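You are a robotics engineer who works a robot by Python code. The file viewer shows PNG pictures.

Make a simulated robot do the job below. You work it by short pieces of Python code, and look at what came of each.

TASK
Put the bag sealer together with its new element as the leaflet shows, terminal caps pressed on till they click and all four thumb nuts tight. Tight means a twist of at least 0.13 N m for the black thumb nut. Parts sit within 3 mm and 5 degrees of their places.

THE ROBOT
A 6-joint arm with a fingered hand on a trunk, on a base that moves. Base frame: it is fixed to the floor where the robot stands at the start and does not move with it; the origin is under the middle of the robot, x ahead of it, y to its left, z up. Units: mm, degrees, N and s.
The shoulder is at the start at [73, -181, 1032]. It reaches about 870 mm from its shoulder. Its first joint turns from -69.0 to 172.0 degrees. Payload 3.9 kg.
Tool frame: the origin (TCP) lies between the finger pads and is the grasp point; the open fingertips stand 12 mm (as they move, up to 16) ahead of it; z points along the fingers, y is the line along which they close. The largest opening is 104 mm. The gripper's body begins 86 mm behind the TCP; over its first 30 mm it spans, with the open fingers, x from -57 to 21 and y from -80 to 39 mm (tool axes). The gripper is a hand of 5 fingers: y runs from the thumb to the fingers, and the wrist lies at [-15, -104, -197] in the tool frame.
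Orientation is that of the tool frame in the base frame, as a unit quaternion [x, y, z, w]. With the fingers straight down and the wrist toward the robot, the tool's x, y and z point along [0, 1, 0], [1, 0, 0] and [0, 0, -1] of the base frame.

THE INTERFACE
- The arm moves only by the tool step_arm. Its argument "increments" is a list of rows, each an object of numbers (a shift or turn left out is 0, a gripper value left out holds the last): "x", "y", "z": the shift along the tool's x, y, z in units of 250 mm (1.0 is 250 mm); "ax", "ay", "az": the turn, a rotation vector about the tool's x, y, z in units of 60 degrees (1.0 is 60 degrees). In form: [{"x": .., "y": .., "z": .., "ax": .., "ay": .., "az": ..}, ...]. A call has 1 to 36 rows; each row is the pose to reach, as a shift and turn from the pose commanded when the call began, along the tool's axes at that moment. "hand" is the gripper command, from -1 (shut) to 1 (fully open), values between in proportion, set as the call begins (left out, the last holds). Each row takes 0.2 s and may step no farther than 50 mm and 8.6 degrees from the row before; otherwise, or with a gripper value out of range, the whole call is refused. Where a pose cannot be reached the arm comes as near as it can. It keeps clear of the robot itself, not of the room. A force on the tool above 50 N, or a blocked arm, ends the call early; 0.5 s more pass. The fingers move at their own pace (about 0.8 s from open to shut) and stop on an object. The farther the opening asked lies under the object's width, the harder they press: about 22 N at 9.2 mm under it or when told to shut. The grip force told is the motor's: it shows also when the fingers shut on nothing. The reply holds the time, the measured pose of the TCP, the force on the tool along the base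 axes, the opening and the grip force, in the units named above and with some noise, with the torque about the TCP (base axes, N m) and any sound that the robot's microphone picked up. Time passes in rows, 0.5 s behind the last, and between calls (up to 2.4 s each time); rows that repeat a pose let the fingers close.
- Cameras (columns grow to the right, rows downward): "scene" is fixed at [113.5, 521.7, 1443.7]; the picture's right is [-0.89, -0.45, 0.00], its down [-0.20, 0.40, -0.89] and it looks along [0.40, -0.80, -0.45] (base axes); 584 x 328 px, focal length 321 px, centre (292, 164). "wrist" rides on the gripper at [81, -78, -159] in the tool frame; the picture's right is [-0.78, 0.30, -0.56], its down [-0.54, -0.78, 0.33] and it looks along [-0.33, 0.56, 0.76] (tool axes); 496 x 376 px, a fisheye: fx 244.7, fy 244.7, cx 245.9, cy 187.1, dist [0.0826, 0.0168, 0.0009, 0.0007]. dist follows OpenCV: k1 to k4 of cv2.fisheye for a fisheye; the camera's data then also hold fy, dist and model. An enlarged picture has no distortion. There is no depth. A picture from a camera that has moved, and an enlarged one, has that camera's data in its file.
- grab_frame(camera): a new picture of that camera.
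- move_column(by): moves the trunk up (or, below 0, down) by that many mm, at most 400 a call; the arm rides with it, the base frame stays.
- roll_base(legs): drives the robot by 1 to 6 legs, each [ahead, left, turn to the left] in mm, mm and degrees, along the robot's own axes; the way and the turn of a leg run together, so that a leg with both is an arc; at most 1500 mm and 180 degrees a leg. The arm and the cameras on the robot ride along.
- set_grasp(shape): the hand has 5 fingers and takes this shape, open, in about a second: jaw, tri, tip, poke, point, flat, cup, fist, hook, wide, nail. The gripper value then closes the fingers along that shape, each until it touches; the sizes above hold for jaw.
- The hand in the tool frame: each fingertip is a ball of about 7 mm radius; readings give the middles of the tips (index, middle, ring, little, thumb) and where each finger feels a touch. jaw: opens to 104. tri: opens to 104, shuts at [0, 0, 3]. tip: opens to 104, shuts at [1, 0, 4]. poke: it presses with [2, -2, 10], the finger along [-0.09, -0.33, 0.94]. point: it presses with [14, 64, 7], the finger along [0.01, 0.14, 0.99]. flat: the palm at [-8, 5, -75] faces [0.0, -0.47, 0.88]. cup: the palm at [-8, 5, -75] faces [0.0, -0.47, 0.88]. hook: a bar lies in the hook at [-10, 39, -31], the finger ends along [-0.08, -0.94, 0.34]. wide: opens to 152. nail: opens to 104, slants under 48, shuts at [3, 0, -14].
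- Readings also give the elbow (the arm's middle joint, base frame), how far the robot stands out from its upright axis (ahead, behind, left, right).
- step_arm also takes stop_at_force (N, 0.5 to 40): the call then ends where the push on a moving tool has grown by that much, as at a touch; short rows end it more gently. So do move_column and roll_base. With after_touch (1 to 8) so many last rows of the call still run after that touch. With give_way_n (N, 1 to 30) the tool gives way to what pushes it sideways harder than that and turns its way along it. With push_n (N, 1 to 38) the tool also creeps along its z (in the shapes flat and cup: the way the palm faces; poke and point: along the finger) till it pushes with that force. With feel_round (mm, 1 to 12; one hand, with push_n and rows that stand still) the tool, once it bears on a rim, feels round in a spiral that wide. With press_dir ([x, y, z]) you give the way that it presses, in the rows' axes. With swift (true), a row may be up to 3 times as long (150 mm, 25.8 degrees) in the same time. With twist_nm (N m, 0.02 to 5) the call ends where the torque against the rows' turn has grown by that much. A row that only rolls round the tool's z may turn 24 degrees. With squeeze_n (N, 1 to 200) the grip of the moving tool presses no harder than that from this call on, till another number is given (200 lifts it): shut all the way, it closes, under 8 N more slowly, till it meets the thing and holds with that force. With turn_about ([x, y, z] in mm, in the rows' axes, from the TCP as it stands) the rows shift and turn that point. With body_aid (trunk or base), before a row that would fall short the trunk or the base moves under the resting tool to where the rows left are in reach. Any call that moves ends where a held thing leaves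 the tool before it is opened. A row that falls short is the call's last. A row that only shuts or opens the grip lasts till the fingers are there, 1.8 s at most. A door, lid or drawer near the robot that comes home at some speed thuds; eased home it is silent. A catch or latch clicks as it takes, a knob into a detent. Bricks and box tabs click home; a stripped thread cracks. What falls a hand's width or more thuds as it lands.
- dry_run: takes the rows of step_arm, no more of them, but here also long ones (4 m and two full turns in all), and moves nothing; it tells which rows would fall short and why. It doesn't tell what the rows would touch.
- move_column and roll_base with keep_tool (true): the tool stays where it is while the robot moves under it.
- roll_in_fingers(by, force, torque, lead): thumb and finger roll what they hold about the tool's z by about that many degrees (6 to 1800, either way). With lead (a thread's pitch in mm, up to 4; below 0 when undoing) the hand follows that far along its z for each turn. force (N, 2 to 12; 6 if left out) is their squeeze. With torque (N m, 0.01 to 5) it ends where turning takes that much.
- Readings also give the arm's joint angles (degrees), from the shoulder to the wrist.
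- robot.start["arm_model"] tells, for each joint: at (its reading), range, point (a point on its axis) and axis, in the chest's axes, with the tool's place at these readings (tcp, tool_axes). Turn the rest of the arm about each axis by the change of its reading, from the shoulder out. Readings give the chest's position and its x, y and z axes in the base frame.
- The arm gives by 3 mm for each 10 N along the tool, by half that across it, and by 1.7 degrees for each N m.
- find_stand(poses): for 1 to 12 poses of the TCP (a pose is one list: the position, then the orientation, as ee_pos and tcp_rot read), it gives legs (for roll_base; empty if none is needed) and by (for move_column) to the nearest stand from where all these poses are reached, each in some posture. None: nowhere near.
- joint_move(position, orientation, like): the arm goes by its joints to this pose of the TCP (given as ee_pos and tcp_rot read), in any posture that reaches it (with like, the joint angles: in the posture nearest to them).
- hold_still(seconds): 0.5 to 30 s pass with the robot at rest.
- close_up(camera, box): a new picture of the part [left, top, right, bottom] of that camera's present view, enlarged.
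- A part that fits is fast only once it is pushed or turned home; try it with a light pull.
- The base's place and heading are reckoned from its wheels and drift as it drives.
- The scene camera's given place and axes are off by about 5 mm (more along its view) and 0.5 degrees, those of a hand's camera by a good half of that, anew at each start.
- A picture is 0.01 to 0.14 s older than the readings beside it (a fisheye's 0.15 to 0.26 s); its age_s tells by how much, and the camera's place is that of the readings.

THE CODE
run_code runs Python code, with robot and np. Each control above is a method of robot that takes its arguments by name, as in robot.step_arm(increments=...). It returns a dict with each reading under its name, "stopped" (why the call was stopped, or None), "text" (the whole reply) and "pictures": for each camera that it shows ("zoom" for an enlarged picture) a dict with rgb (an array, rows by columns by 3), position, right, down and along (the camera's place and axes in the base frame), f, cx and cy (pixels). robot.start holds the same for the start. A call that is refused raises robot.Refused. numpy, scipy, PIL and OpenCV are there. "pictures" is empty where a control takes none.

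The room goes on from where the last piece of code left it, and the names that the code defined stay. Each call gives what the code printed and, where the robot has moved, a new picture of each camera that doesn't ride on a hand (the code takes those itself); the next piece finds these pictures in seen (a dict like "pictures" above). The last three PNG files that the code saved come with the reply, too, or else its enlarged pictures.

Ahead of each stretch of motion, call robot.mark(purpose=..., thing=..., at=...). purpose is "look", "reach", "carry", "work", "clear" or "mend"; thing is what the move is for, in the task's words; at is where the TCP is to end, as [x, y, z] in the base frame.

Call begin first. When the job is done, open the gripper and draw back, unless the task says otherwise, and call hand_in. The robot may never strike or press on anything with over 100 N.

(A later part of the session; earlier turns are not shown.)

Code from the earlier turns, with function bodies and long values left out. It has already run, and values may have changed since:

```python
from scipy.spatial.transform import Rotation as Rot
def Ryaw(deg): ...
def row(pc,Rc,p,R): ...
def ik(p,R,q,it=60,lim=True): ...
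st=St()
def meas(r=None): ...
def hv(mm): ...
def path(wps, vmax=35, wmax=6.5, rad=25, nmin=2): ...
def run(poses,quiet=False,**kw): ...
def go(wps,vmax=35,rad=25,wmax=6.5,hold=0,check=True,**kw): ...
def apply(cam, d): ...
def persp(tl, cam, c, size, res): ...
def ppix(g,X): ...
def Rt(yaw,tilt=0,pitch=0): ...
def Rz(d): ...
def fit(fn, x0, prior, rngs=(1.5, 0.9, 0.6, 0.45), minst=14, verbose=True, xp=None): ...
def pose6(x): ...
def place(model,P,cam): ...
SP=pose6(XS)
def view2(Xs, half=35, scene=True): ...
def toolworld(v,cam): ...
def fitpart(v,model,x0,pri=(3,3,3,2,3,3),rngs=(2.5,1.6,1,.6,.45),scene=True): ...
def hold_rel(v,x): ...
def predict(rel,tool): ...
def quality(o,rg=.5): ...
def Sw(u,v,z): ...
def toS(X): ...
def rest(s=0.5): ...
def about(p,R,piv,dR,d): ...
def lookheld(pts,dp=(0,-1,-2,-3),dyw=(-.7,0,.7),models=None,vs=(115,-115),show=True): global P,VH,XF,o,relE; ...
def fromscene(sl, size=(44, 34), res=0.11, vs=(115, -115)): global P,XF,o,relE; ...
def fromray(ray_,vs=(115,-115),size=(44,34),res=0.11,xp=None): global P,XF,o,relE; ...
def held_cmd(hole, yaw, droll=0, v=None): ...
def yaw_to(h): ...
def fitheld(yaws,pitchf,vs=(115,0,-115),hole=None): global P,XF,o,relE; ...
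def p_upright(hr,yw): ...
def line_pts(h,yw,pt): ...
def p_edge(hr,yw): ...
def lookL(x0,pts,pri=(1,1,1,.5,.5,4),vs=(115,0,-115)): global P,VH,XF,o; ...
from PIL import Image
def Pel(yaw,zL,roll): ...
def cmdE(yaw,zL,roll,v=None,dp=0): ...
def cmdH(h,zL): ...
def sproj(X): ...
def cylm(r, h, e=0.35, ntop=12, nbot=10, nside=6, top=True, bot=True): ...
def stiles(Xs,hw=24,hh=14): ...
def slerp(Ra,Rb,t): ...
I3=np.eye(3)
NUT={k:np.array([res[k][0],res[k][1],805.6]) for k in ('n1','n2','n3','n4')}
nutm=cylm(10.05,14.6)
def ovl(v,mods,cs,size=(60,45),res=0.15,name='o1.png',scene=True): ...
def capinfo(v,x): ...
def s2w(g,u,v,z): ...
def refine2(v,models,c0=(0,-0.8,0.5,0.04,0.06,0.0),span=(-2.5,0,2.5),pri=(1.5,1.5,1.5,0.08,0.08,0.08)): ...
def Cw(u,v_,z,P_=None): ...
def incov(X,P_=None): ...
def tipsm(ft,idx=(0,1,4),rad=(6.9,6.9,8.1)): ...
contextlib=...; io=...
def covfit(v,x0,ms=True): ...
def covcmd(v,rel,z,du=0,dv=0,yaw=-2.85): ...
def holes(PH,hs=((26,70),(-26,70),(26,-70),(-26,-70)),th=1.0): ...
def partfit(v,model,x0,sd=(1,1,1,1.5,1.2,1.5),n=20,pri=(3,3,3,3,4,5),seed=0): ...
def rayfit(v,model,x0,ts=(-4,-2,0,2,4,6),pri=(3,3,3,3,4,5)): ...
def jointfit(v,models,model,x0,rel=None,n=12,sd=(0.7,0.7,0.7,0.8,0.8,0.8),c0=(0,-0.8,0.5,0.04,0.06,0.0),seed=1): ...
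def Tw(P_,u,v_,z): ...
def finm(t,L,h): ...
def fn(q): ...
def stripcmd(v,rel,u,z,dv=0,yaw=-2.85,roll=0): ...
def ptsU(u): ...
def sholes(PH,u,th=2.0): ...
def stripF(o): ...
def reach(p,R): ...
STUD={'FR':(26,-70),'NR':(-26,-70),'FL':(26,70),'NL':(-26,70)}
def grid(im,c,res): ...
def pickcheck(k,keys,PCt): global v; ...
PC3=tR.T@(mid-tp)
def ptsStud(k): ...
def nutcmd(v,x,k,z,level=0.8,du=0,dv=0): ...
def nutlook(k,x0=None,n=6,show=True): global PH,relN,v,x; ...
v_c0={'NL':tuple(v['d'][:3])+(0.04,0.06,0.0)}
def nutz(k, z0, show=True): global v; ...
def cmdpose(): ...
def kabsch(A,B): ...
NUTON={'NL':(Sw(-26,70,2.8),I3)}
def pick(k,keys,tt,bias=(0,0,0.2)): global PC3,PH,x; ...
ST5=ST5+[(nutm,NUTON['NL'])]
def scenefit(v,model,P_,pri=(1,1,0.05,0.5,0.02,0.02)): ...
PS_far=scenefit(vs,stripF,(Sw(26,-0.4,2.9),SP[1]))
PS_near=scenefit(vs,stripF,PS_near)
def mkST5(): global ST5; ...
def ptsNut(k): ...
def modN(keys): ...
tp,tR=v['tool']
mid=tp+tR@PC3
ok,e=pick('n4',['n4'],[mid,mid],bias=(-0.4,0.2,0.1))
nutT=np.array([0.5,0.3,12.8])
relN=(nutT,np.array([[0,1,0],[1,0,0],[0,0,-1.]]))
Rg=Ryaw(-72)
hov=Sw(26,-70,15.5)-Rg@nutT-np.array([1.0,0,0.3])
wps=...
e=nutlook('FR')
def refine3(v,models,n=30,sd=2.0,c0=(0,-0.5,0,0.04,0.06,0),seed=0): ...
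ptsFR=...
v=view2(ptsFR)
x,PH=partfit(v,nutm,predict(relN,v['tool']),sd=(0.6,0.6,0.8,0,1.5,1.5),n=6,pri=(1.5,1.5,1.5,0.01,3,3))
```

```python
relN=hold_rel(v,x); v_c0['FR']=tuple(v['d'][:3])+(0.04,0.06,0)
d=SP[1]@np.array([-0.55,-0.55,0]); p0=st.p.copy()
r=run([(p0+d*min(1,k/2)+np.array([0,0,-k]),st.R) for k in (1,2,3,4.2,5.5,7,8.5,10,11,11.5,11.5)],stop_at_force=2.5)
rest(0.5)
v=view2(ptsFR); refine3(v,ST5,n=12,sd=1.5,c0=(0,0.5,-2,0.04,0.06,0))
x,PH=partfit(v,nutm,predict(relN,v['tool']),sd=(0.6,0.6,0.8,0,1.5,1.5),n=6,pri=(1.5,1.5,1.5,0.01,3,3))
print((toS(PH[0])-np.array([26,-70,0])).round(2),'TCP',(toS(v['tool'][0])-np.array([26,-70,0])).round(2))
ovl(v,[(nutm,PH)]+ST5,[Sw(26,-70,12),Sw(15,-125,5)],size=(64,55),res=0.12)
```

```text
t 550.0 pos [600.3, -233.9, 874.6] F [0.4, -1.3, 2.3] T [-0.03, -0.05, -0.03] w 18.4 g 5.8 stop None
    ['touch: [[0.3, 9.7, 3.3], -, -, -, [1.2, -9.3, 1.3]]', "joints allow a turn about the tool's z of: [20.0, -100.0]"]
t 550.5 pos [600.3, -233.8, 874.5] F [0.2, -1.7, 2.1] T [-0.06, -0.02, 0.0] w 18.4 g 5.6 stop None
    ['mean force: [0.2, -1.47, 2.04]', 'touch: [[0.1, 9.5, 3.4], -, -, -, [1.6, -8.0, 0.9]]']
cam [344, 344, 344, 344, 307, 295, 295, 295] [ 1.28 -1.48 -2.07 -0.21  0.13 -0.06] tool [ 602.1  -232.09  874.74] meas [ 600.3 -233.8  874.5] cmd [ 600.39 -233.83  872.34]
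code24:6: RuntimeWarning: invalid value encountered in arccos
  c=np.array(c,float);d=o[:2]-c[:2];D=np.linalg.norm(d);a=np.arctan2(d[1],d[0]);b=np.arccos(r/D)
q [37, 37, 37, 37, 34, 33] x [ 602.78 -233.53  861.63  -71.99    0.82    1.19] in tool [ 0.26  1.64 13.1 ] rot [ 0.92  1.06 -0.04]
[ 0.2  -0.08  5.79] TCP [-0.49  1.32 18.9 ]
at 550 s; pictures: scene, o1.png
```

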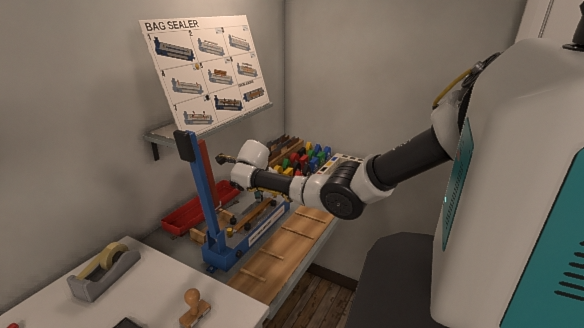

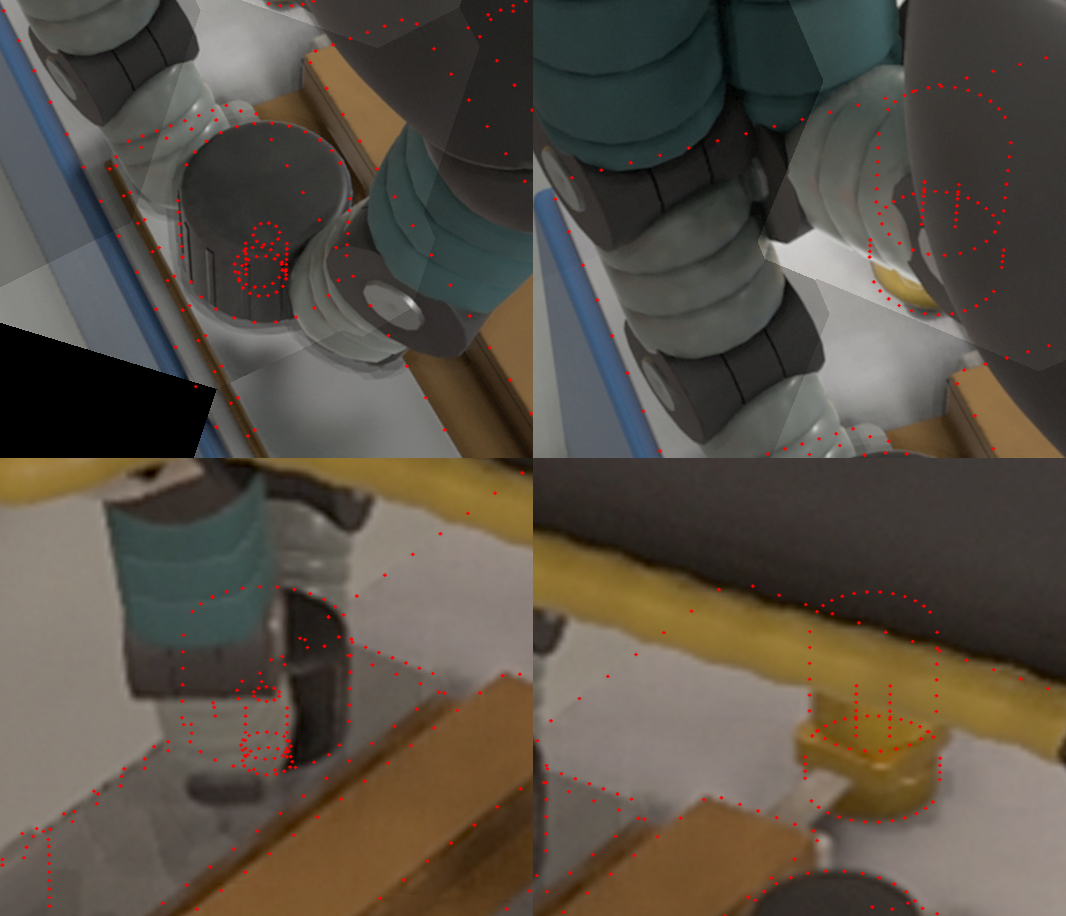

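```python
robot.mark(purpose='work',thing='thumb nut 4',at=Sw(26,-70,17).round(0).tolist())
run([(st.p+SP[1]@np.array([0,-0.9,0]),st.R)],quiet=True)
r=robot.roll_in_fingers(by=780,force=6,lead=0.9); st.r=r
print(r['text'][:330], r['text'][-120:])
st.p=st.p+st.R[:,2]*0.9*r['fingers rolled']/360
def nutz2(k,z0,pts,c0,show=True):
    global v
    a,b=STUD[k]
    v=view2(pts); refine3(v,ST5,n=10,sd=1.3,c0=c0)
    best=[]
    for z in (z0-1.2,z0,z0+1.2):
        with contextlib.redirect_stdout(io.StringIO()):
            x,oo=fitpart(v,nutm,np.r_[Sw(a,b,z),0,0,0],pri=(0.15,0.15,3,0.01,1,1),rngs=(1.6,1,0.6,0.45))
        best.append((quality(oo),x))
    best.sort(key=lambda t:-t[0]); x=best[0][1]; PH=pose6(x); tp,tR=v['tool']
    print([round(q[0]) for q in best],'nut bottom rel. stud',(toS(PH[0])-np.array([a,b,0])).round(2),'TCP rel. stud',(toS(tp)-np.array([a,b,0])).round(2))
    if show: ovl(v,[(nutm,PH),(stripF,PS_near),(stripF,PS_far)],[Sw(a,b,10)],size=(64,48),res=0.09)
    return x
xn=nutz2('FR',3.5,ptsFR,(0.5,-0.5,-2,0.04,0.06,0))
```

```text
time_s: 588.7
ee_pos: [600.1, -235.6, 871.5]
tcp_rot: [0.988, 0.157, -0.001, -0.001]
wrist_force: [-0.3, -0.2, -0.1]
torque: [0.0, 0.0, 0.0]
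width: 25.7
gripper_force: 0.0
shape: tip
fingertips: [[6.0, 17.7, 3.4], [-8.5, -2.2, -51.1], [-24.9, -5.7, -59.1], [-36.3, -6.7, -64.9], [-2.8, -17.9, 2.7]]
joint angles: [36.5, 15.1, 0.0, st axes: [[0.9982, 0.0596, -0.0023], [-0.0596, 0.9982, 0.003], [0.0025, -0.0029, 1.0]]
fingers rolled: 781.0
strokes: 19
cam [316, 315, 308, 307, 307, 307, 306, 290] [-0.68 -1.22 -2.08 -0.41  0.03 -0.1 ] tool [ 601.5  -233.28  872.04] meas [ 600.1 -235.6  871.5] cmd [ 600.35 -234.73  870.39]
[35, 34, 34] nut bottom rel. stud [-0.05  0.05  3.82] TCP rel. stud [-1.04  0.1  16.2 ]
at 589 s; pictures: scene, o1.png
```

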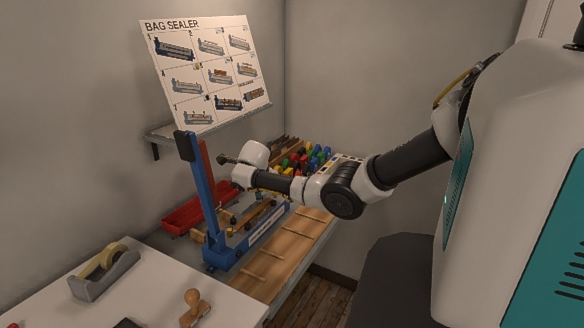

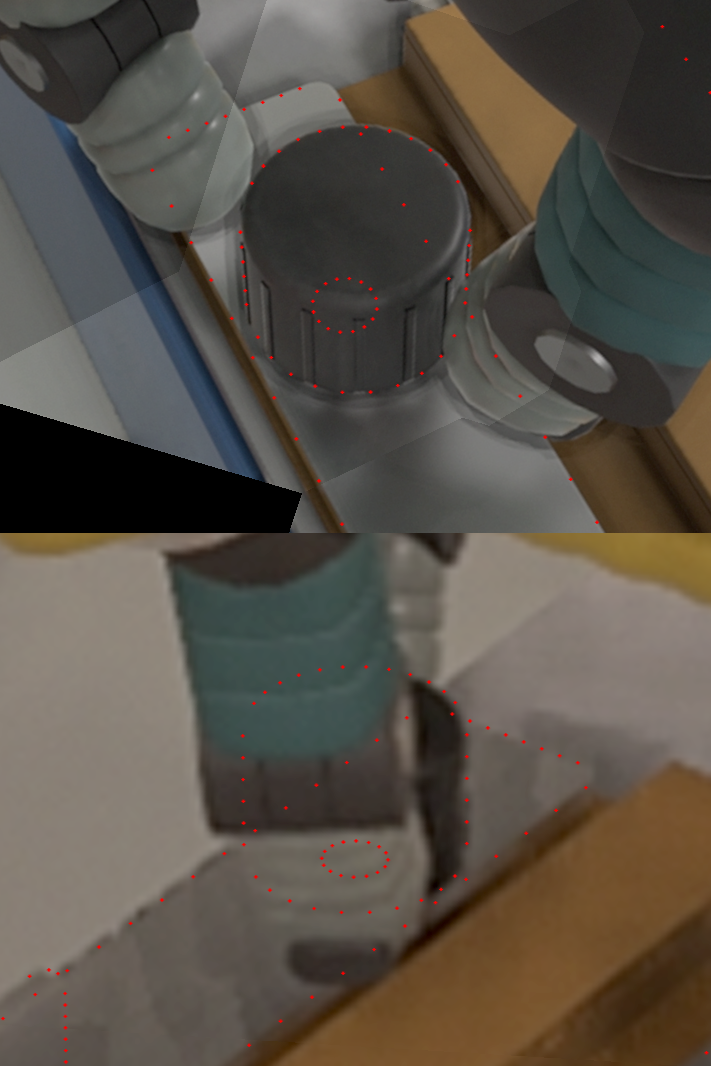

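```python
r=robot.roll_in_fingers(by=440,force=10); st.r=r
print(r['text'][:330], r['text'][-200:])
xn=nutz2('FR',3.0,ptsFR,(0.0,-0.8,-2,0.04,0.06,0))
```

```text
time_s: 607.5
ee_pos: [602.3, -234.2, 870.4]
tcp_rot: [0.988, 0.157, -0.001, -0.001]
wrist_force: [-0.5, 0.8, -0.3]
mean force: [-0.5, 0.03, -0.15]
torque: [0.02, 0.04, 0.03]
width: 22.4
gripper_force: 0.2
shape: tip
fingertips: [[-0.3, 18.9, 3.9], [-8.2, -2.7, -51.7], [-25.2, -7.3, -59.2], [-36.4, -6.5, -63.4], [0.1, -18.8, 2.6 , 1337.4]
chest axes: [[0.9982, 0.0599, -0.0031], [-0.0599, 0.9982, 0.0029], [0.0033, -0.0027, 1.0]]
fingers rolled: 319.0
strokes: 8
stopped: it turns too hard, or the strokes slip, at about 0.12 N m
cam [331, 331, 330, 330, 330, 329, 327, 307] [ 0.56 -2.11 -2.06 -0.44  0.08 -0.13] tool [ 601.   -233.18  872.01] meas [ 602.3 -234.2  870.4] cmd [ 600.35 -234.73  870.39]
[38, 38, 37] nut bottom rel. stud [0.01 0.11 3.13] TCP rel. stud [-1.54  0.19 16.18]
at 608 s; pictures: scene, o1.png
```

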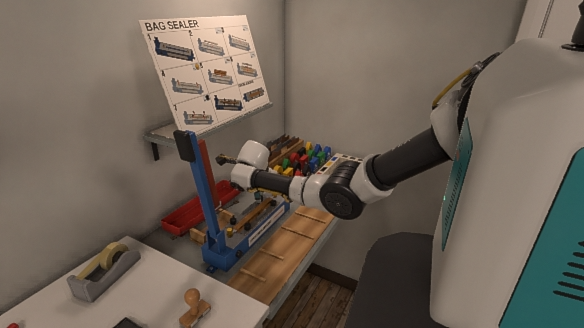

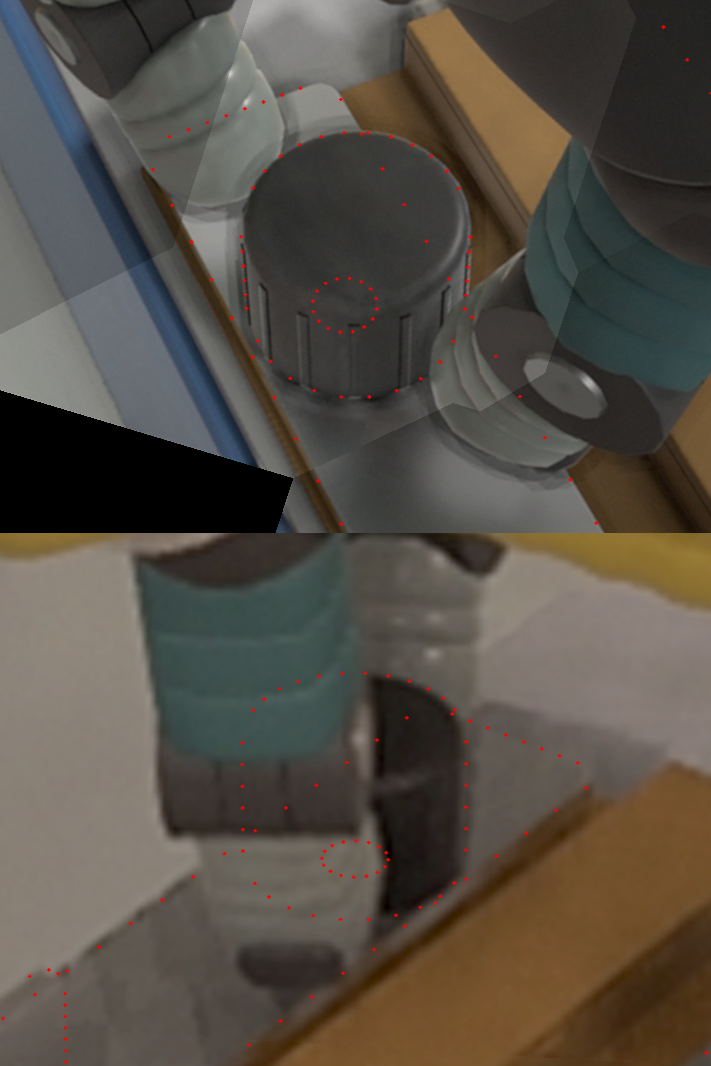

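```python
NUTON['FR']=(Sw(26,-70,2.8),I3); mkST5()
def reach2(p,R):
    up=st.p+np.array([0,0,40])
    d=robot.dry_run(increments=[row(st.p,st.R,up,st.R),row(st.p,st.R,up+np.array([-30,0,0]),Ryaw(0)),row(st.p,st.R,p+np.array([0,0,30]),R),row(st.p,st.R,p,R)])
    return 'would fall short' not in d['text']
for lean in (-30,-40,-50):
    for k,(a,b) in STUD.items():
        print(lean,k,[y for y in range(20,131,10) if reach2(Sw(a,b,16),Rt(y,0,lean))])
print('FR, curled side', [y for y in range(-130,-29,10) if reach2(Sw(26,-70,16),Rt(y,0,32))])
print(Rt(85,0,-40).round(2))
```

```text
-30 FR [20, 30, 40, 50, 60, 70, 80]
-30 NR [20, 30, 40, 50, 60, 70, 80, 90, 100]
-30 FL [20, 30, 40, 50, 60, 70, 80, 90, 100]
-30 NL [20, 30, 40, 50, 60, 70, 80, 90, 100]
-40 FR [20, 30, 40, 50, 60, 70, 80]
-40 NR [20, 30, 40, 50, 60, 70, 80, 90, 100]
-40 FL [20, 30, 40, 50, 60, 70, 80, 90, 100]
-40 NL [20, 30, 40, 50, 60, 70, 80, 90, 100]
-50 FR [20, 30, 40, 50, 60, 70, 80, 90]
-50 NR [20, 30, 40, 50, 60, 70, 80, 90, 100]
-50 FL [20, 30, 40, 50, 60, 70, 80, 90, 100]
-50 NL [20, 30, 40, 50, 60, 70, 80, 90, 100]
FR, curled side [-130, -120, -110, -100, -90, -80, -70, -60, -50, -40, -30]
[[-0.76  0.09  0.64]
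 [ 0.07  1.   -0.06]
 [-0.64  0.   -0.77]]
at 608 s; pictures: scene
```

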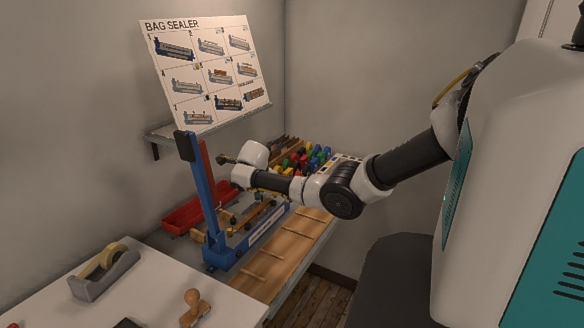

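```python
PCL=np.array([0.6,0.3,3.3])
def twR(yaw,lean=-45,tilt=2): return Rt(yaw,tilt,lean)
def twpose(k,yaw,z=13.7,back=0):
    a,b=STUD[k]; R=twR(yaw); return Sw(a,b,z)-R@PCL-R[:,2]*back,R
pg,Rg=twpose('NR',80)
hov=pg+np.array([-4,0,17])-np.array([1,0,0])
wps=[(st.p+np.array([0,0,26]),st.R),(np.array([580,-234,905.]),Rt(-35,0,0)),(np.array([560,-233,905.]),Rt(20,0,-20)),(hov+np.array([-2,0,12]),Rg),(hov,Rg)]
ps=path(wps,vmax=20,rad=10,wmax=8)
print(len(ps))
d=robot.dry_run(increments=[row(st.p,st.R,p,R) for p,R in ps]); print(d['text'])
import inspect; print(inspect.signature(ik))
for p,R in ps[::2]: print(p.round(0),'cam',(p+R@np.array([85,-85,-169])).round(0),'wrist',(p+R@np.array([-15,-104,-197])).round(0))
print(Rg.round(2))
```

```text
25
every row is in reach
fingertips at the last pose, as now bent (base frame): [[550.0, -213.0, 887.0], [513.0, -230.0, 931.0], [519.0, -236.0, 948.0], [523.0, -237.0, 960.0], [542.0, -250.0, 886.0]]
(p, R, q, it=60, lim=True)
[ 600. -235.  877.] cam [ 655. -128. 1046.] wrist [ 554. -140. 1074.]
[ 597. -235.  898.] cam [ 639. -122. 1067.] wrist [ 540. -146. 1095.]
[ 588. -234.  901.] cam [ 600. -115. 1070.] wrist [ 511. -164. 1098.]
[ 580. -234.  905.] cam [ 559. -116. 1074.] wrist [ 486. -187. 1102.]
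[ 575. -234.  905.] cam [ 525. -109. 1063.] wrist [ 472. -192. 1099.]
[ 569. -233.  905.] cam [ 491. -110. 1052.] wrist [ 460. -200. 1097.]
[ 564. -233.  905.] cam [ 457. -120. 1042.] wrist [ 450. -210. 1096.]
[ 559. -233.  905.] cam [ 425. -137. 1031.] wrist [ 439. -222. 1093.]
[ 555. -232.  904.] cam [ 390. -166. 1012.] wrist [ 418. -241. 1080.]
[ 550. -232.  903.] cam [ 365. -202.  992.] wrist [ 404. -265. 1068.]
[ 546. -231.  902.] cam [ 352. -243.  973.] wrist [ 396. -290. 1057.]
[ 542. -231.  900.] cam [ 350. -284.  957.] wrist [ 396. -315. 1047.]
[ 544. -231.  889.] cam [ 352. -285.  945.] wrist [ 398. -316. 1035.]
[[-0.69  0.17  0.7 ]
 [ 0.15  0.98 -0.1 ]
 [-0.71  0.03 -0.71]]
at 608 s; pictures: scene
```

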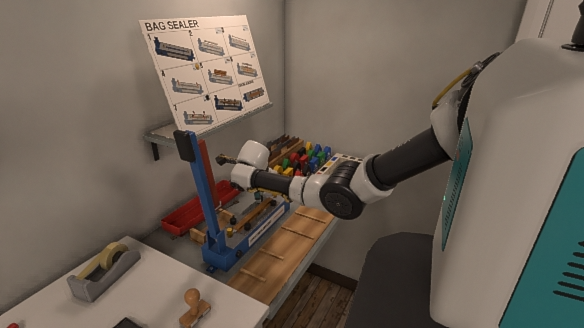

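```python
robot.mark(purpose='reach',thing='thumb nut 3 (final twist)',at=pg.round(0).tolist())
r=run(ps+[ps[-1]]*5,hand=hv(26))
print(np.array(r['fingertips'])[[0,4]],r['joint angles'])
def ptsTw(k):
    a,b=STUD[k]; s=np.sign(b)
    return [Sw(a,b,12),Sw(a,b+20,25),Sw(a,b-20,25),Sw(-a,b,10),Sw(a,s*95,3),Sw(0,s*118,14),Sw(a,s*28,8),Sw(0,s*30,8),Sw(-38,s*100,0),Sw(-38,s*140,0),Sw(-38,s*50,0),Sw(-38,0,0),Sw(-26,-s*70,10),Sw(26,-s*70,10),Sw(-26,-s*28,8)]
def twlook(k,c0=(1,0,1,0.04,0.06,0),show=True,n=12):
    global v
    a,b=STUD[k]
    v=view2(ptsTw(k)); refine3(v,ST5,n=n,sd=1.6,c0=c0)
    tp,tR=v['tool']; ft=np.array(st.r['fingertips']); o_=np.array([a,b,0])
    print('pinch',(toS(tp+tR@PCL)-o_).round(2),'index',(toS(tp+tR@ft[0])-o_).round(1),'thumb',(toS(tp+tR@ft[4])-o_).round(1))
    for t in st.r.get('touch') or []:
        if t: print('touch',(toS(tp+tR@np.array(t))-o_).round(1))
    if show: ovl(v,[(nutm,NUTON[k]),(stripF,PS_near),(stripF,PS_far),(tipsm(ft,(0,4),(6.9,8.1)),v['tool'])],[Sw(a,b,16)],size=(85,52),res=0.09)
    return toS(tp+tR@PCL)-o_
e=twlook('NR')
```

```text
t 613.7 pos [542.4, -230.9, 889.1] F [1.3, 0.8, -0.1] T [-0.05, 0.02, 0.02] w 25.6 g 0.1 stop None
    ['mean force: [-0.02, 0.04, 0.05]', "joints allow a turn about the tool's z of: [60.0, -90.0]"]
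[[  0.   19.9   4.1]
 [  0.2 -21.    3.2]] [5.6, 48.8, 0.0, 76.6, 97.5, -50.9, -121.2]
cam [528, 528, 528, 528, 527, 513, 462, 339] [ 2.23  0.1   2.45 -0.28 -0.01 -0.1 ] tool [ 544.98 -231.38  890.09] meas [ 542.4 -230.9  889.1] cmd [ 543.66 -230.91  889.04]
pinch [-3.57 -0.67 31.77] index [-0.1 18.6 32.3] thumb [ -6.1 -21.8  31.4]
at 614 s; pictures: scene, o1.png
```

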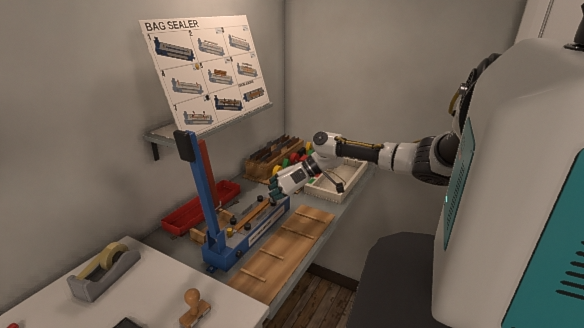

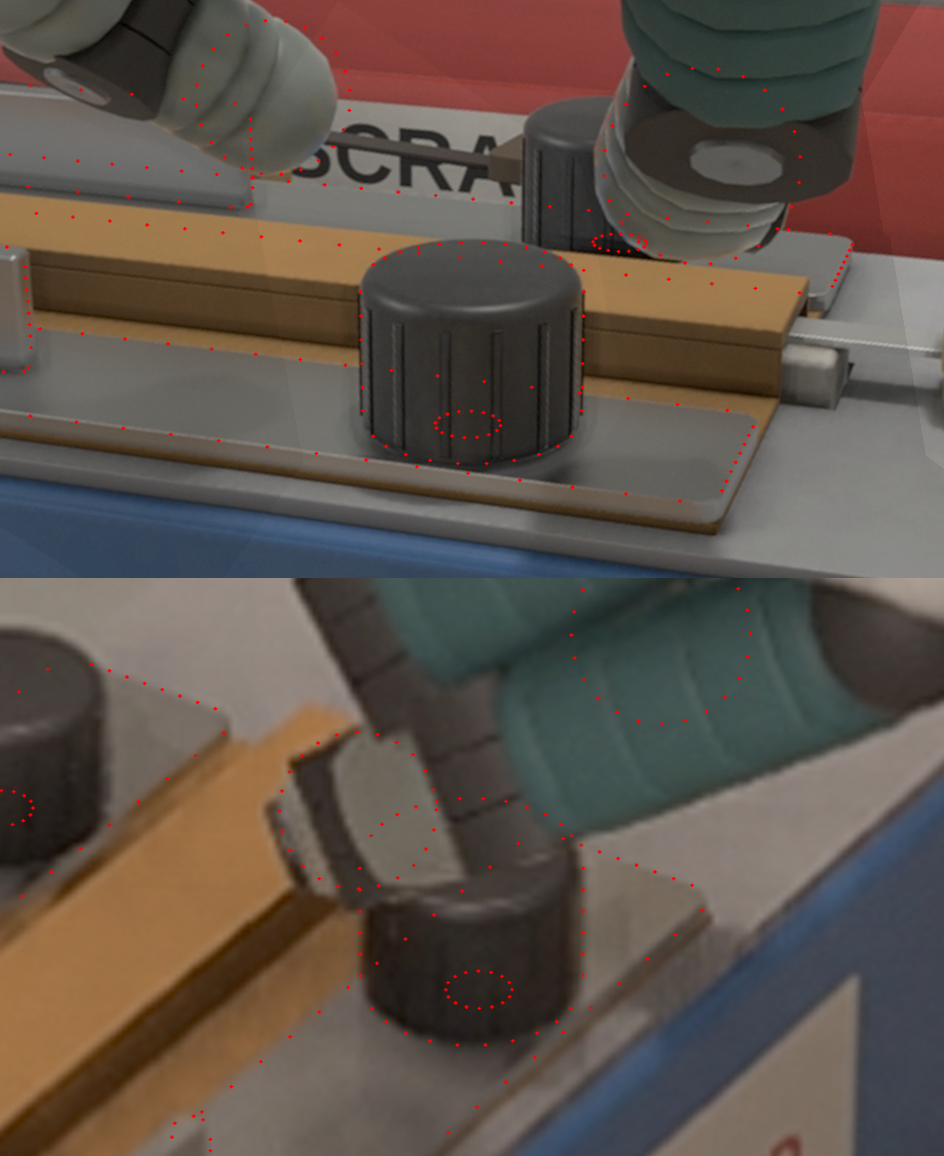

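```python
d=SP[1]@(np.array([-0.4,0,13.9])-e)
go([(st.p+np.r_[d[:2],-8],st.R),(st.p+d,st.R)],vmax=7,rad=4,hold=4,stop_at_force=3)
e=twlook('NR',c0=tuple(v['d']))
```

```text
t 615.7 pos [546.1, -231.3, 871.4] F [-0.1, 0.7, 0.5] T [-0.01, -0.01, 0.01] w 25.6 g 0.0 stop None
    ['mean force: [-0.15, 0.02, 0.4]', "joints allow a turn about the tool's z of: [60.0, -80.0]"]
cam [500, 499, 499, 487, 486, 486, 484, 383] [ 2.09  0.12  0.98 -0.3  -0.08 -0.08] tool [ 548.06 -231.03  872.39] meas [ 546.1 -231.3  871.4] cmd [ 546.95 -230.41  871.19]
pinch [-0.6  -0.16 14.05] index [ 2.9 19.1 14.6] thumb [ -3.2 -21.3  13.7]
at 616 s; pictures: scene, o1.png
```

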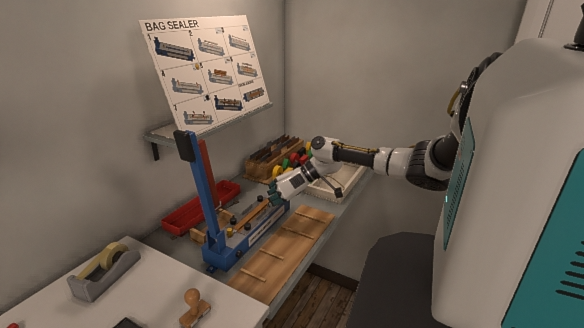

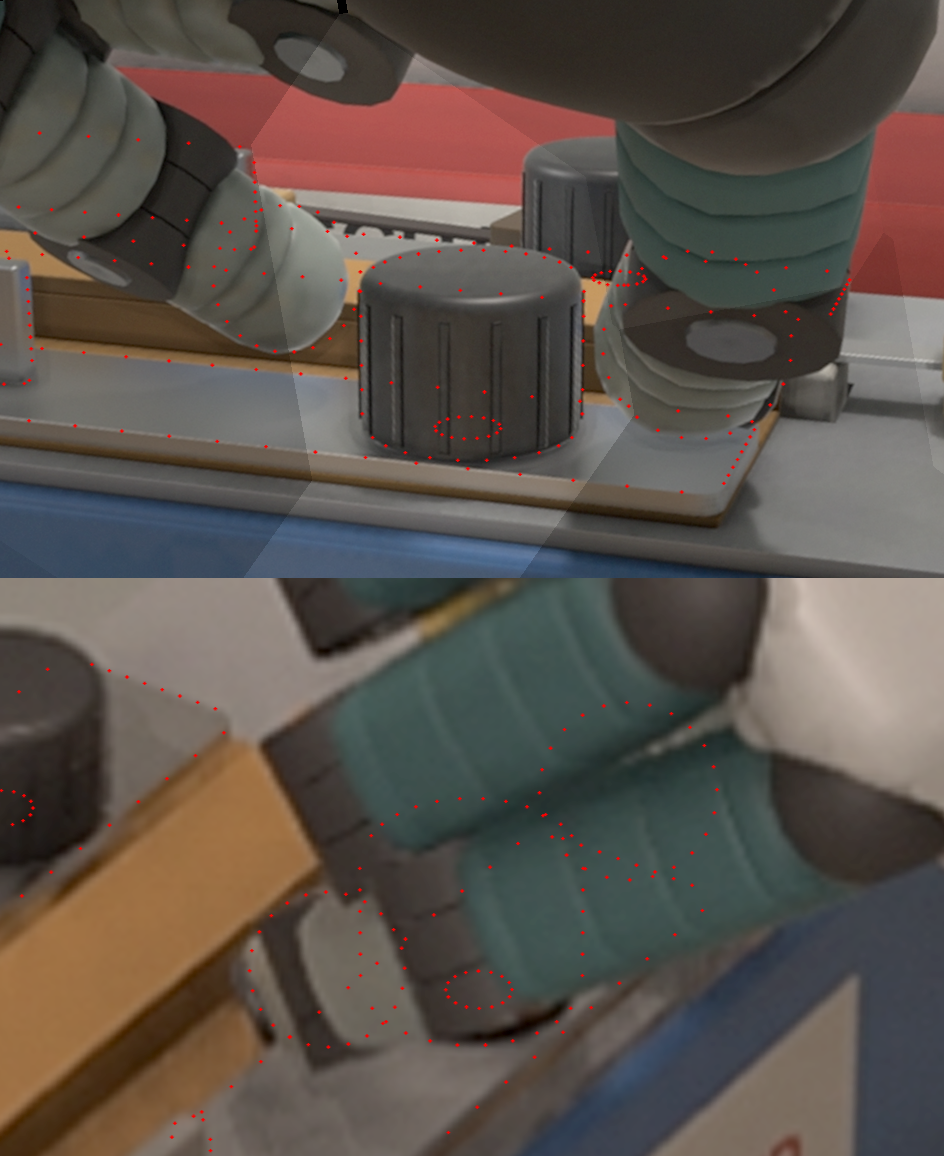

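```python
from scipy.ndimage import map_coordinates, gaussian_filter1d
def unwrap(v,k,a0=None,half=50):
    a,b=STUD[k]; c=Sw(a,b,10); im,g=persp(v['wt'],v['cam2'],c,(36,30),0.04)
    cs=toS(v['cam2'][0]); ac=np.degrees(np.arctan2(cs[1]-b,cs[0]-a))%360 if a0 is None else a0
    th=np.radians(np.arange(ac-half,ac+half,0.25)); zs=np.linspace(13.5,5,40)
    X=np.array([[Sw(a+10.05*np.cos(t),b+10.05*np.sin(t),z) for t in th] for z in zs]).reshape(-1,3)
    uv=np.array(ppix(g,X)); uv=uv if uv.shape[-1]==2 else uv.T
    out=np.stack([map_coordinates(im[...,i].astype(float),[uv[:,1],uv[:,0]],order=1) for i in range(3)],-1).reshape(len(zs),len(th),3)
    pr=out.mean((0,2)); hp=np.abs(pr-gaussian_filter1d(pr,12)); w=np.hanning(len(th))
    ph=np.degrees(np.angle(np.sum((hp-np.average(hp,weights=w))*w*np.exp(1j*13*th))))/13
    return np.clip((out-out.min())/(np.percentile(out,99)-out.min())*255,0,255).astype(np.uint8),ph,ac
RIB={}
u0,ph0,ac=unwrap(v,'NR'); RIB['NR']=[(u0,ph0,ac)]; print('rib phase',round(ph0,1),ac)
def twist(k,total=24,step=1.5,nm=0.17,sq=18,pre=2):
    a,b=STUD[k]; tp,tR=v['tool']
    piv=st.p+(Sw(a,b,14)-tp)      # stud axis, in the command's coordinates
    p0,R0_=st.p.copy(),st.R.copy()
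    ps=[(p0,R0_)]*pre+[about(p0,R0_,piv,Rz(-t),np.zeros(3)) for t in np.arange(step,total+0.01,step)]
    r=run(ps,squeeze_n=sq,twist_nm=nm)
    pm,Rm=meas(r); print('turned by',np.degrees(Rot.from_matrix(Rm@R0_.T).as_rotvec()).round(1),'tips',np.array(r['fingertips'])[[0,4]].tolist())
    return r
robot.mark(purpose='work',thing='thumb nut 3 (final twist)',at=st.p.round(0).tolist())
r=run([(st.p+SP[1]@np.array([0.2,0,-0.2]),st.R)]*5,hand=-1,squeeze_n=8)
r=twist('NR')
e=twlook('NR',c0=tuple(v['d']))
u1,ph1,_=unwrap(v,'NR',ac); RIB['NR'].append((u1,ph1,ac)); print('rib phase',round(ph1,1))
Image.fromarray(np.vstack([u for u,_,_ in RIB['NR']])).resize((1000,300)).save('b.png')
```

```text
rib phase -10.5 197.55604749058358
t 617.5 pos [546.8, -230.0, 871.9] F [-0.4, 0.0, -0.1] T [-0.02, 0.02, 0.02] w 16.1 g 7.7 stop None
    ['mean force: [0.04, 0.47, 0.03]', 'touch: [[-0.2, 9.3, 2.8], -, -, -, [0.1, -10.3, 1.6]]', "joints allow a turn about the tool's z of: [60.0, -80.0]"]
t 623.4 pos [542.6, -227.3, 871.1] F [-1.6, 1.5, -0.4] T [-0.11, 0.04, 0.13] w 12.9 g 18.0 stop stopped in row 18: the torque grew by the amount asked; the commanded pose is now the measured one
    ['touch: [[0.1, 9.3, 3.6], -, -, -, [0.7, -10.1, 5.2]]', "joints allow a turn about the tool's z of: [30.0, -120.0]", 'stopped in row 18: the torque grew by the amount asked; the commanded pose is now the measured one']
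turned by [ -0.2   0.4 -23.2] tips [[2.4, 11.7, 3.6], [2.1, -13.8, 2.3]]
cam [482, 482, 482, 482, 482, 474, 456, 391] [ 2.19 -0.07  3.67 -0.39  0.07 -0.08] tool [ 545.61 -228.11  871.19] meas [ 542.6 -227.3  871.1] cmd [ 542.6 -227.3  871.1]
pinch [-3.31  1.85 12.86] index [ 1.6 12.2 11.7] thumb [-12.   -9.4  12.1]
touch [ 1.8  9.3 13.2]
touch [-7.5 -7.7 11.1]
rib phase -9.7
at 623 s; pictures: scene, o1.png, b.png
```

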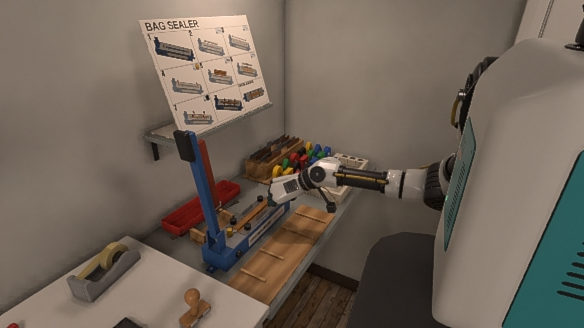

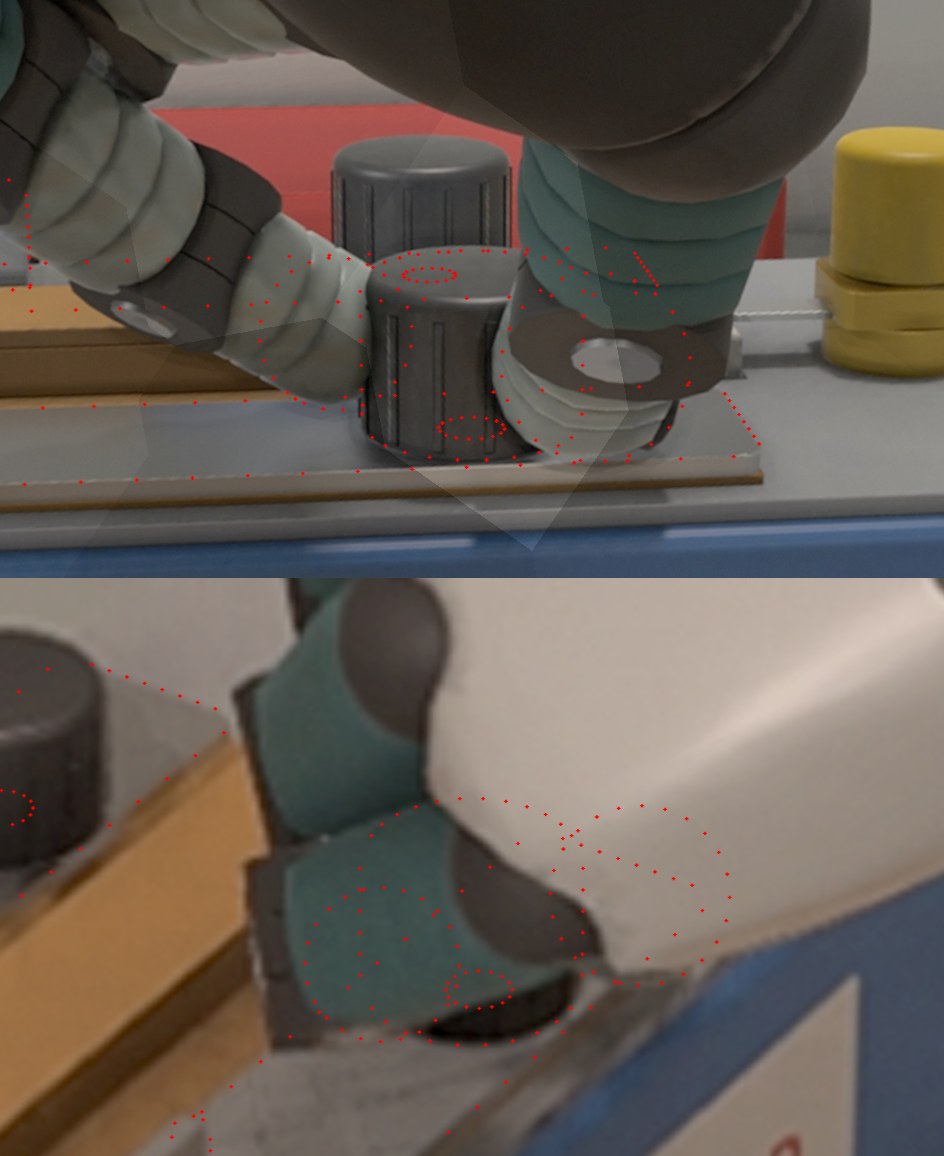

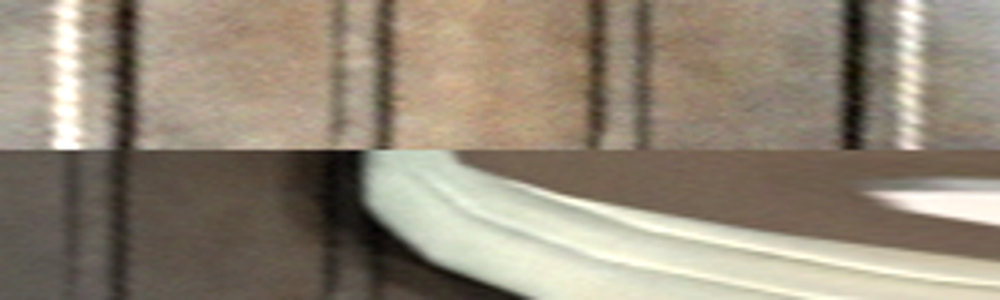

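```python
robot.mark(purpose='clear',thing='thumb nut 3',at=(st.p+np.array([0,0,20])).round(0).tolist())
r=run([(st.p,st.R)]*3,hand=hv(26),squeeze_n=8)
print(np.array(r['fingertips'])[[0,4]])
pg,Rg=twpose('FR',79)
hov=pg+np.array([-1.5,0,15])-np.array([1.2,-0.5,1.0])
wps=[(st.p+np.array([-1,0,22]),st.R),(hov+np.array([-6,0,10]),Rg),(hov,Rg)]
robot.mark(purpose='reach',thing='thumb nut 4 (final twist)',at=pg.round(0).tolist())
go(wps,vmax=16,rad=10,wmax=6,hold=5)
print(np.array(st.r['fingertips'])[[0,4]])
e=twlook('FR',c0=(2,0,1.5,-0.1,0,0))
u1,ph1,_=unwrap(v,'NR',ac); RIB['NR'].append((u1,ph1,ac))
Image.fromarray(np.vstack([u for u,_,_ in RIB['NR']])).resize((1000,360)).save('b.png')
```

```text
t 625.7 pos [544.4, -228.1, 870.8] F [-0.2, 0.0, -0.1] T [0.0, -0.01, -0.03] w 30.2 g 0.1 stop None
    ['mean force: [-0.22, 0.28, -0.07]', "joints allow a turn about the tool's z of: [30.0, -120.0]"]
[[ -1.2  20.2   2.3]
 [ -0.9 -21.4   2.3]]
t 629.3 pos [600.6, -234.9, 885.9] F [-0.5, 0.5, 0.2] T [0.03, 0.01, -0.01] w 30.2 g 0.0 stop None
    ['mean force: [0.12, 0.08, 0.07]', "joints allow a turn about the tool's z of: [180.0, -80.0]"]
[[ -1.2  20.2   2.3]
 [ -0.9 -21.4   2.3]]
cam [514, 512, 510, 394, 355, 338, 335, 327] [ 0.57  1.58  3.1  -0.32  0.24 -0.23] tool [ 603.47 -234.71  886.06] meas [ 600.6 -234.9  885.9] cmd [ 597.9  -232.96  886.29]
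pinch [ 3.02 -1.11 27.48] index [ 6.5 18.4 30.2] thumb [  0.2 -22.7  28.4]
at 629 s; pictures: scene, o1.png, b.png
```

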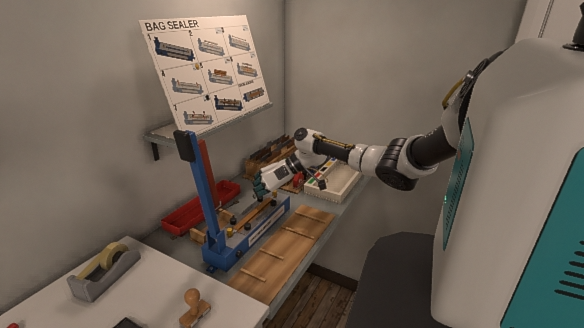

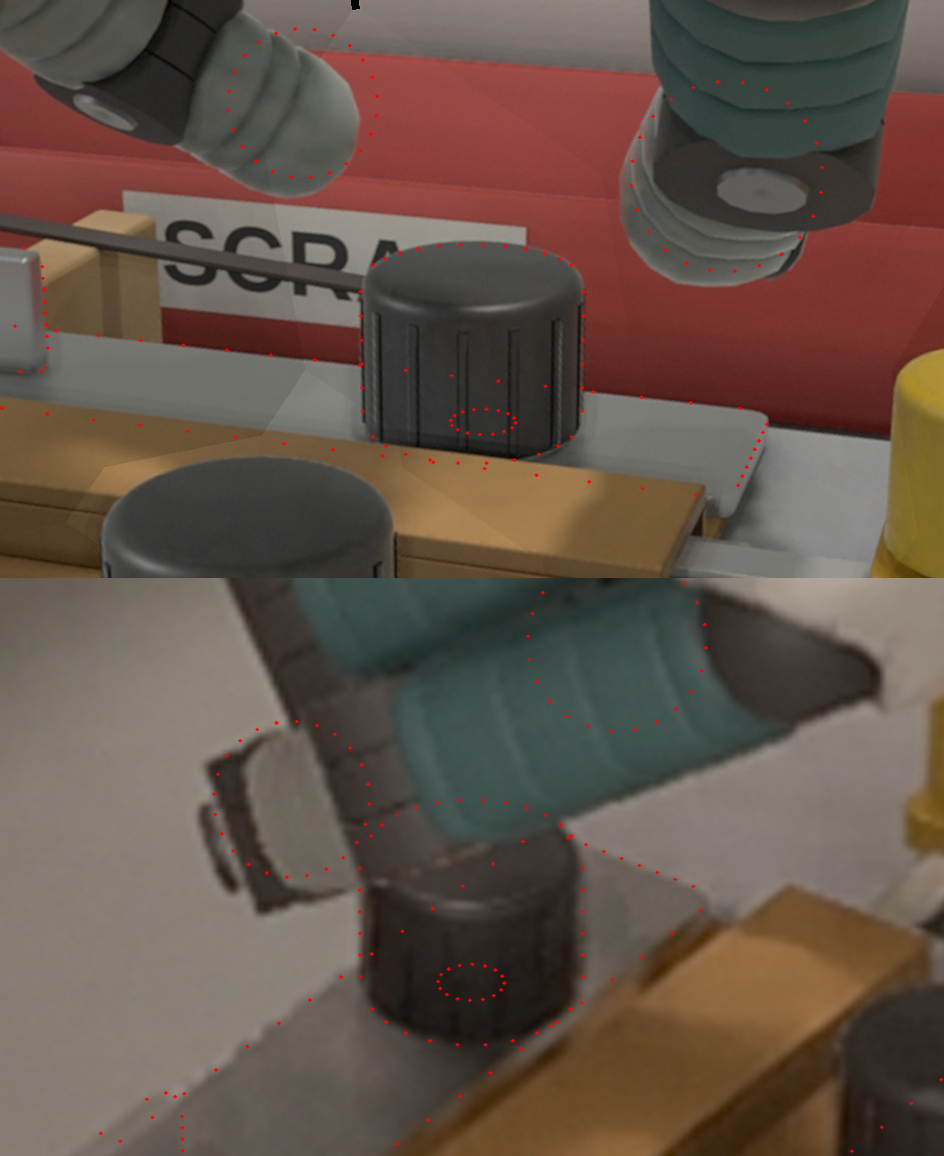

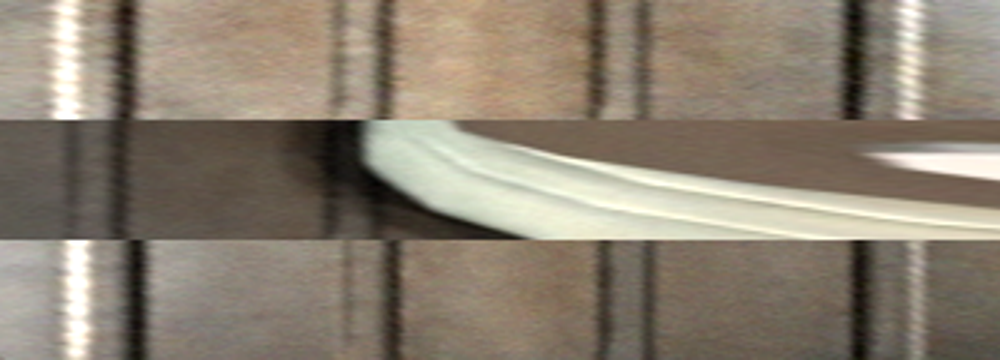

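```python
import inspect
k='FR'
d=SP[1]@(np.array([0.3,0,13.9])-e)
robot.mark(purpose='reach',thing='thumb nut (far right)',at=(st.p+d).tolist())
r=go([(st.p+np.r_[d[:2],-8],st.R),(st.p+d,st.R)],vmax=7,rad=4,hold=4,stop_at_force=3)
e=twlook(k,c0=tuple(v['d']))
u0,ph0,ac=unwrap(v,k); print(ph0,ac)
```

```text
t 631.3 pos [598.2, -231.9, 871.5] F [0.2, 1.0, 0.5] T [0.0, -0.02, 0.01] w 30.2 g 0.0 stop None
    ['mean force: [0.1, -0.48, -0.05]', "joints allow a turn about the tool's z of: [80.0, -80.0]"]
cam [523, 522, 521, 446, 445, 348, 343, 339] [ 2.14  0.27  2.49 -0.09  0.24 -0.18] tool [ 600.23 -232.76  872.55] meas [ 598.2 -231.9  871.5] cmd [ 595.3  -231.73  872.7 ]
pinch [-0.39  0.69 13.98] index [ 3.  20.2 16.7] thumb [ -3.2 -20.9  14.9]
-0.8785325430914704 196.54057538087227
at 631 s; pictures: scene, o1.png
```

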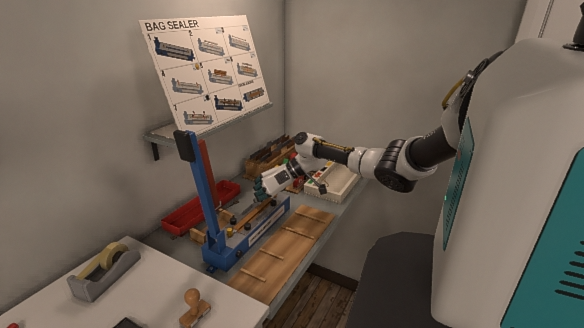

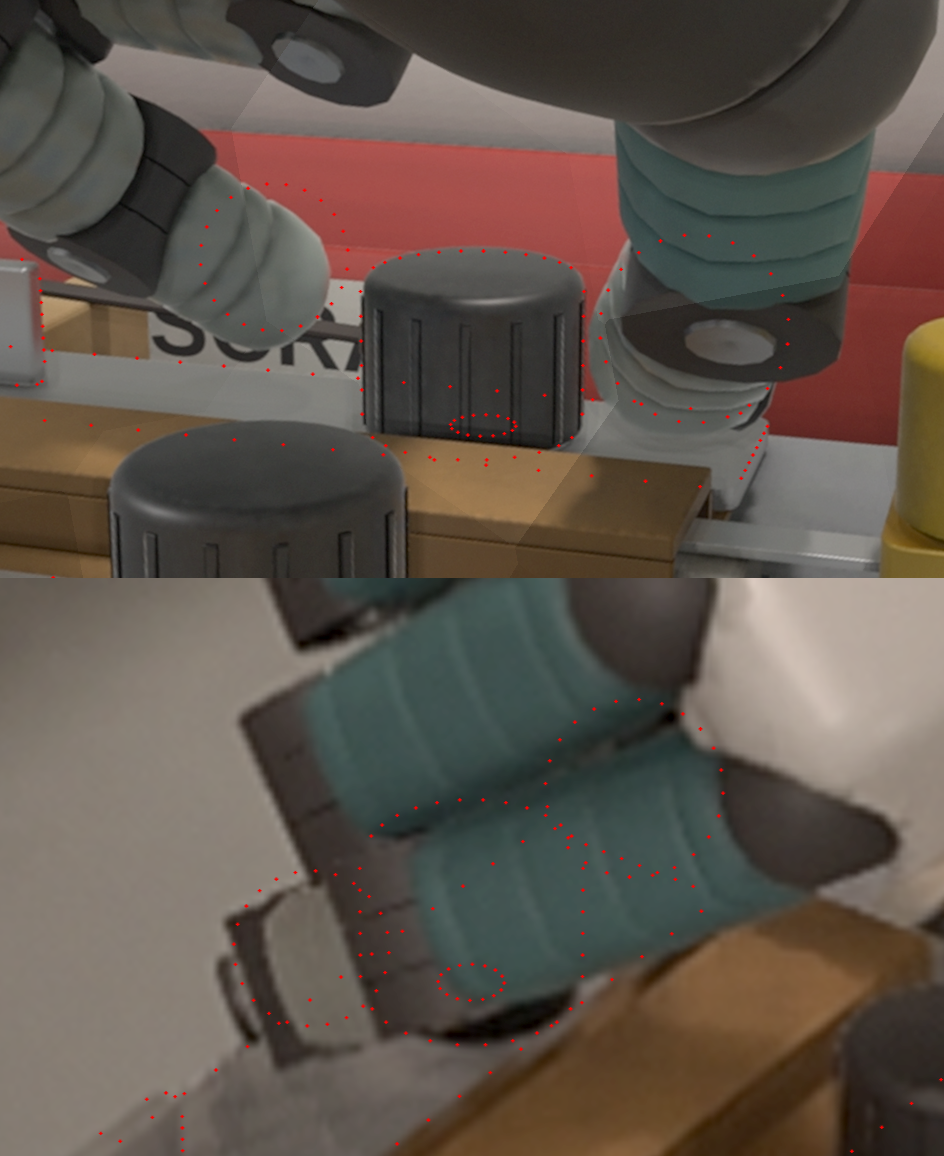

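```python
robot.mark(purpose='work',thing='thumb nut (far right): twist tight',at=st.p.tolist())
r=run([(st.p,st.R)]*5,hand=-1,squeeze_n=8)
print(r['fingertips'], r.get('touch'))
r=twist(k,total=27)
print(r['text'])
e=twlook(k,c0=tuple(v['d']))
u1,ph1,_=unwrap(v,k,ac); print(ph0,ph1)
Image.fromarray(np.vstack([u0,u1])).resize((1000,400),Image.BICUBIC).save('u.png')
```

```text
t 633.4 pos [598.6, -231.9, 871.2] F [-0.6, 0.7, 0.5] T [0.0, -0.03, -0.04] w 19.3 g 7.9 stop None
    ['mean force: [0.32, 0.17, -0.02]', 'touch: [[1.5, 8.3, 3.0], -, -, -, [0.0, -10.8, 2.1]]', "joints allow a turn about the tool's z of: [80.0, -80.0]"]
[[1.1, 13.3, 3.4], [-8.0, -4.2, -55.3], [-24.9, -5.9, -64.0], [-36.5, -7.0, -68.5], [1.1, -16.8, 2.0]] [[1.5, 8.3, 3.0], None, None, None, [0.0, -10.8, 2.1]]
t 638.9 pos [596.6, -228.5, 868.3] F [-4.2, 5.8, -0.9] T [0.01, 0.03, 0.05] w 14.1 g 17.7 stop None
    ['touch: [[-0.9, 7.0, 3.3], -, -, -, [-1.0, -11.4, 3.7]]', "joints allow a turn about the tool's z of: [30.0, -120.0]"]
turned by [  0.5   0.3 -27.1] tips [[0.8, 9.6, 2.4], [-0.1, -13.5, 1.6]]
time_s: 638.9
ee_pos: [596.6, -228.5, 868.3]
tcp_rot: [0.309, 0.872, -0.106, 0.364]
wrist_force: [-4.2, 5.8, -0.9]
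torque: [0.01, 0.03, 0.05]
width: 14.1
gripper_force: 17.7
shape: tip
fingertips: [[0.8, 9.6, 2.4], [-7.1, -2.8, -58.9], [-25.9, -4.5, -66.2], [-38.4, -6.1, -71.1], [-0.1, -13.5, 1.6]]
touch: [[-0.9, 7.0, 3.3], -, -, -, [-1.0, -11.4, 3.7]]
joint angles: [9.8, 32.7, 0.0, 77.9, 51.5, -34.7, -80.2]
elbow: [127.2, -143.3, 1066.7]
joints allow a turn about the tool's z of: [30.0, -120.0]
trunk travel left (down, up): [-439.0, 18.0]
robot x, y, heading: [19.4, 208.7, 3.4]
stands out: [567.0, 298.0, 284.0, 517.0]
chest position: [-8.2, 203.6, 1336.8]
chest axes: [[0.9982, 0.0601, -0.0013], [-0.0601, 0.9982, 0.0028], [0.0014, -0.0027, 1.0]]
cam [470, 469, 469, 469, 468, 467, 339, 334] [ 1.18 -0.05  0.09 -0.26  0.23  0.1 ] tool [ 597.17 -229.07  870.24] meas [ 596.6 -228.5  868.3] cmd [ 595.86 -230.75  872.7 ]
pinch [-3.81  3.34 11.67] index [ 0.9 11.3 12.5] thumb [-12.4  -7.6  12.8]
touch [ 0.9  8.1 13. ]
touch [-9.4 -7.  12.1]
-0.8785325430914704 3.9416271505111187
at 639 s; pictures: scene, o1.png, u.png
```

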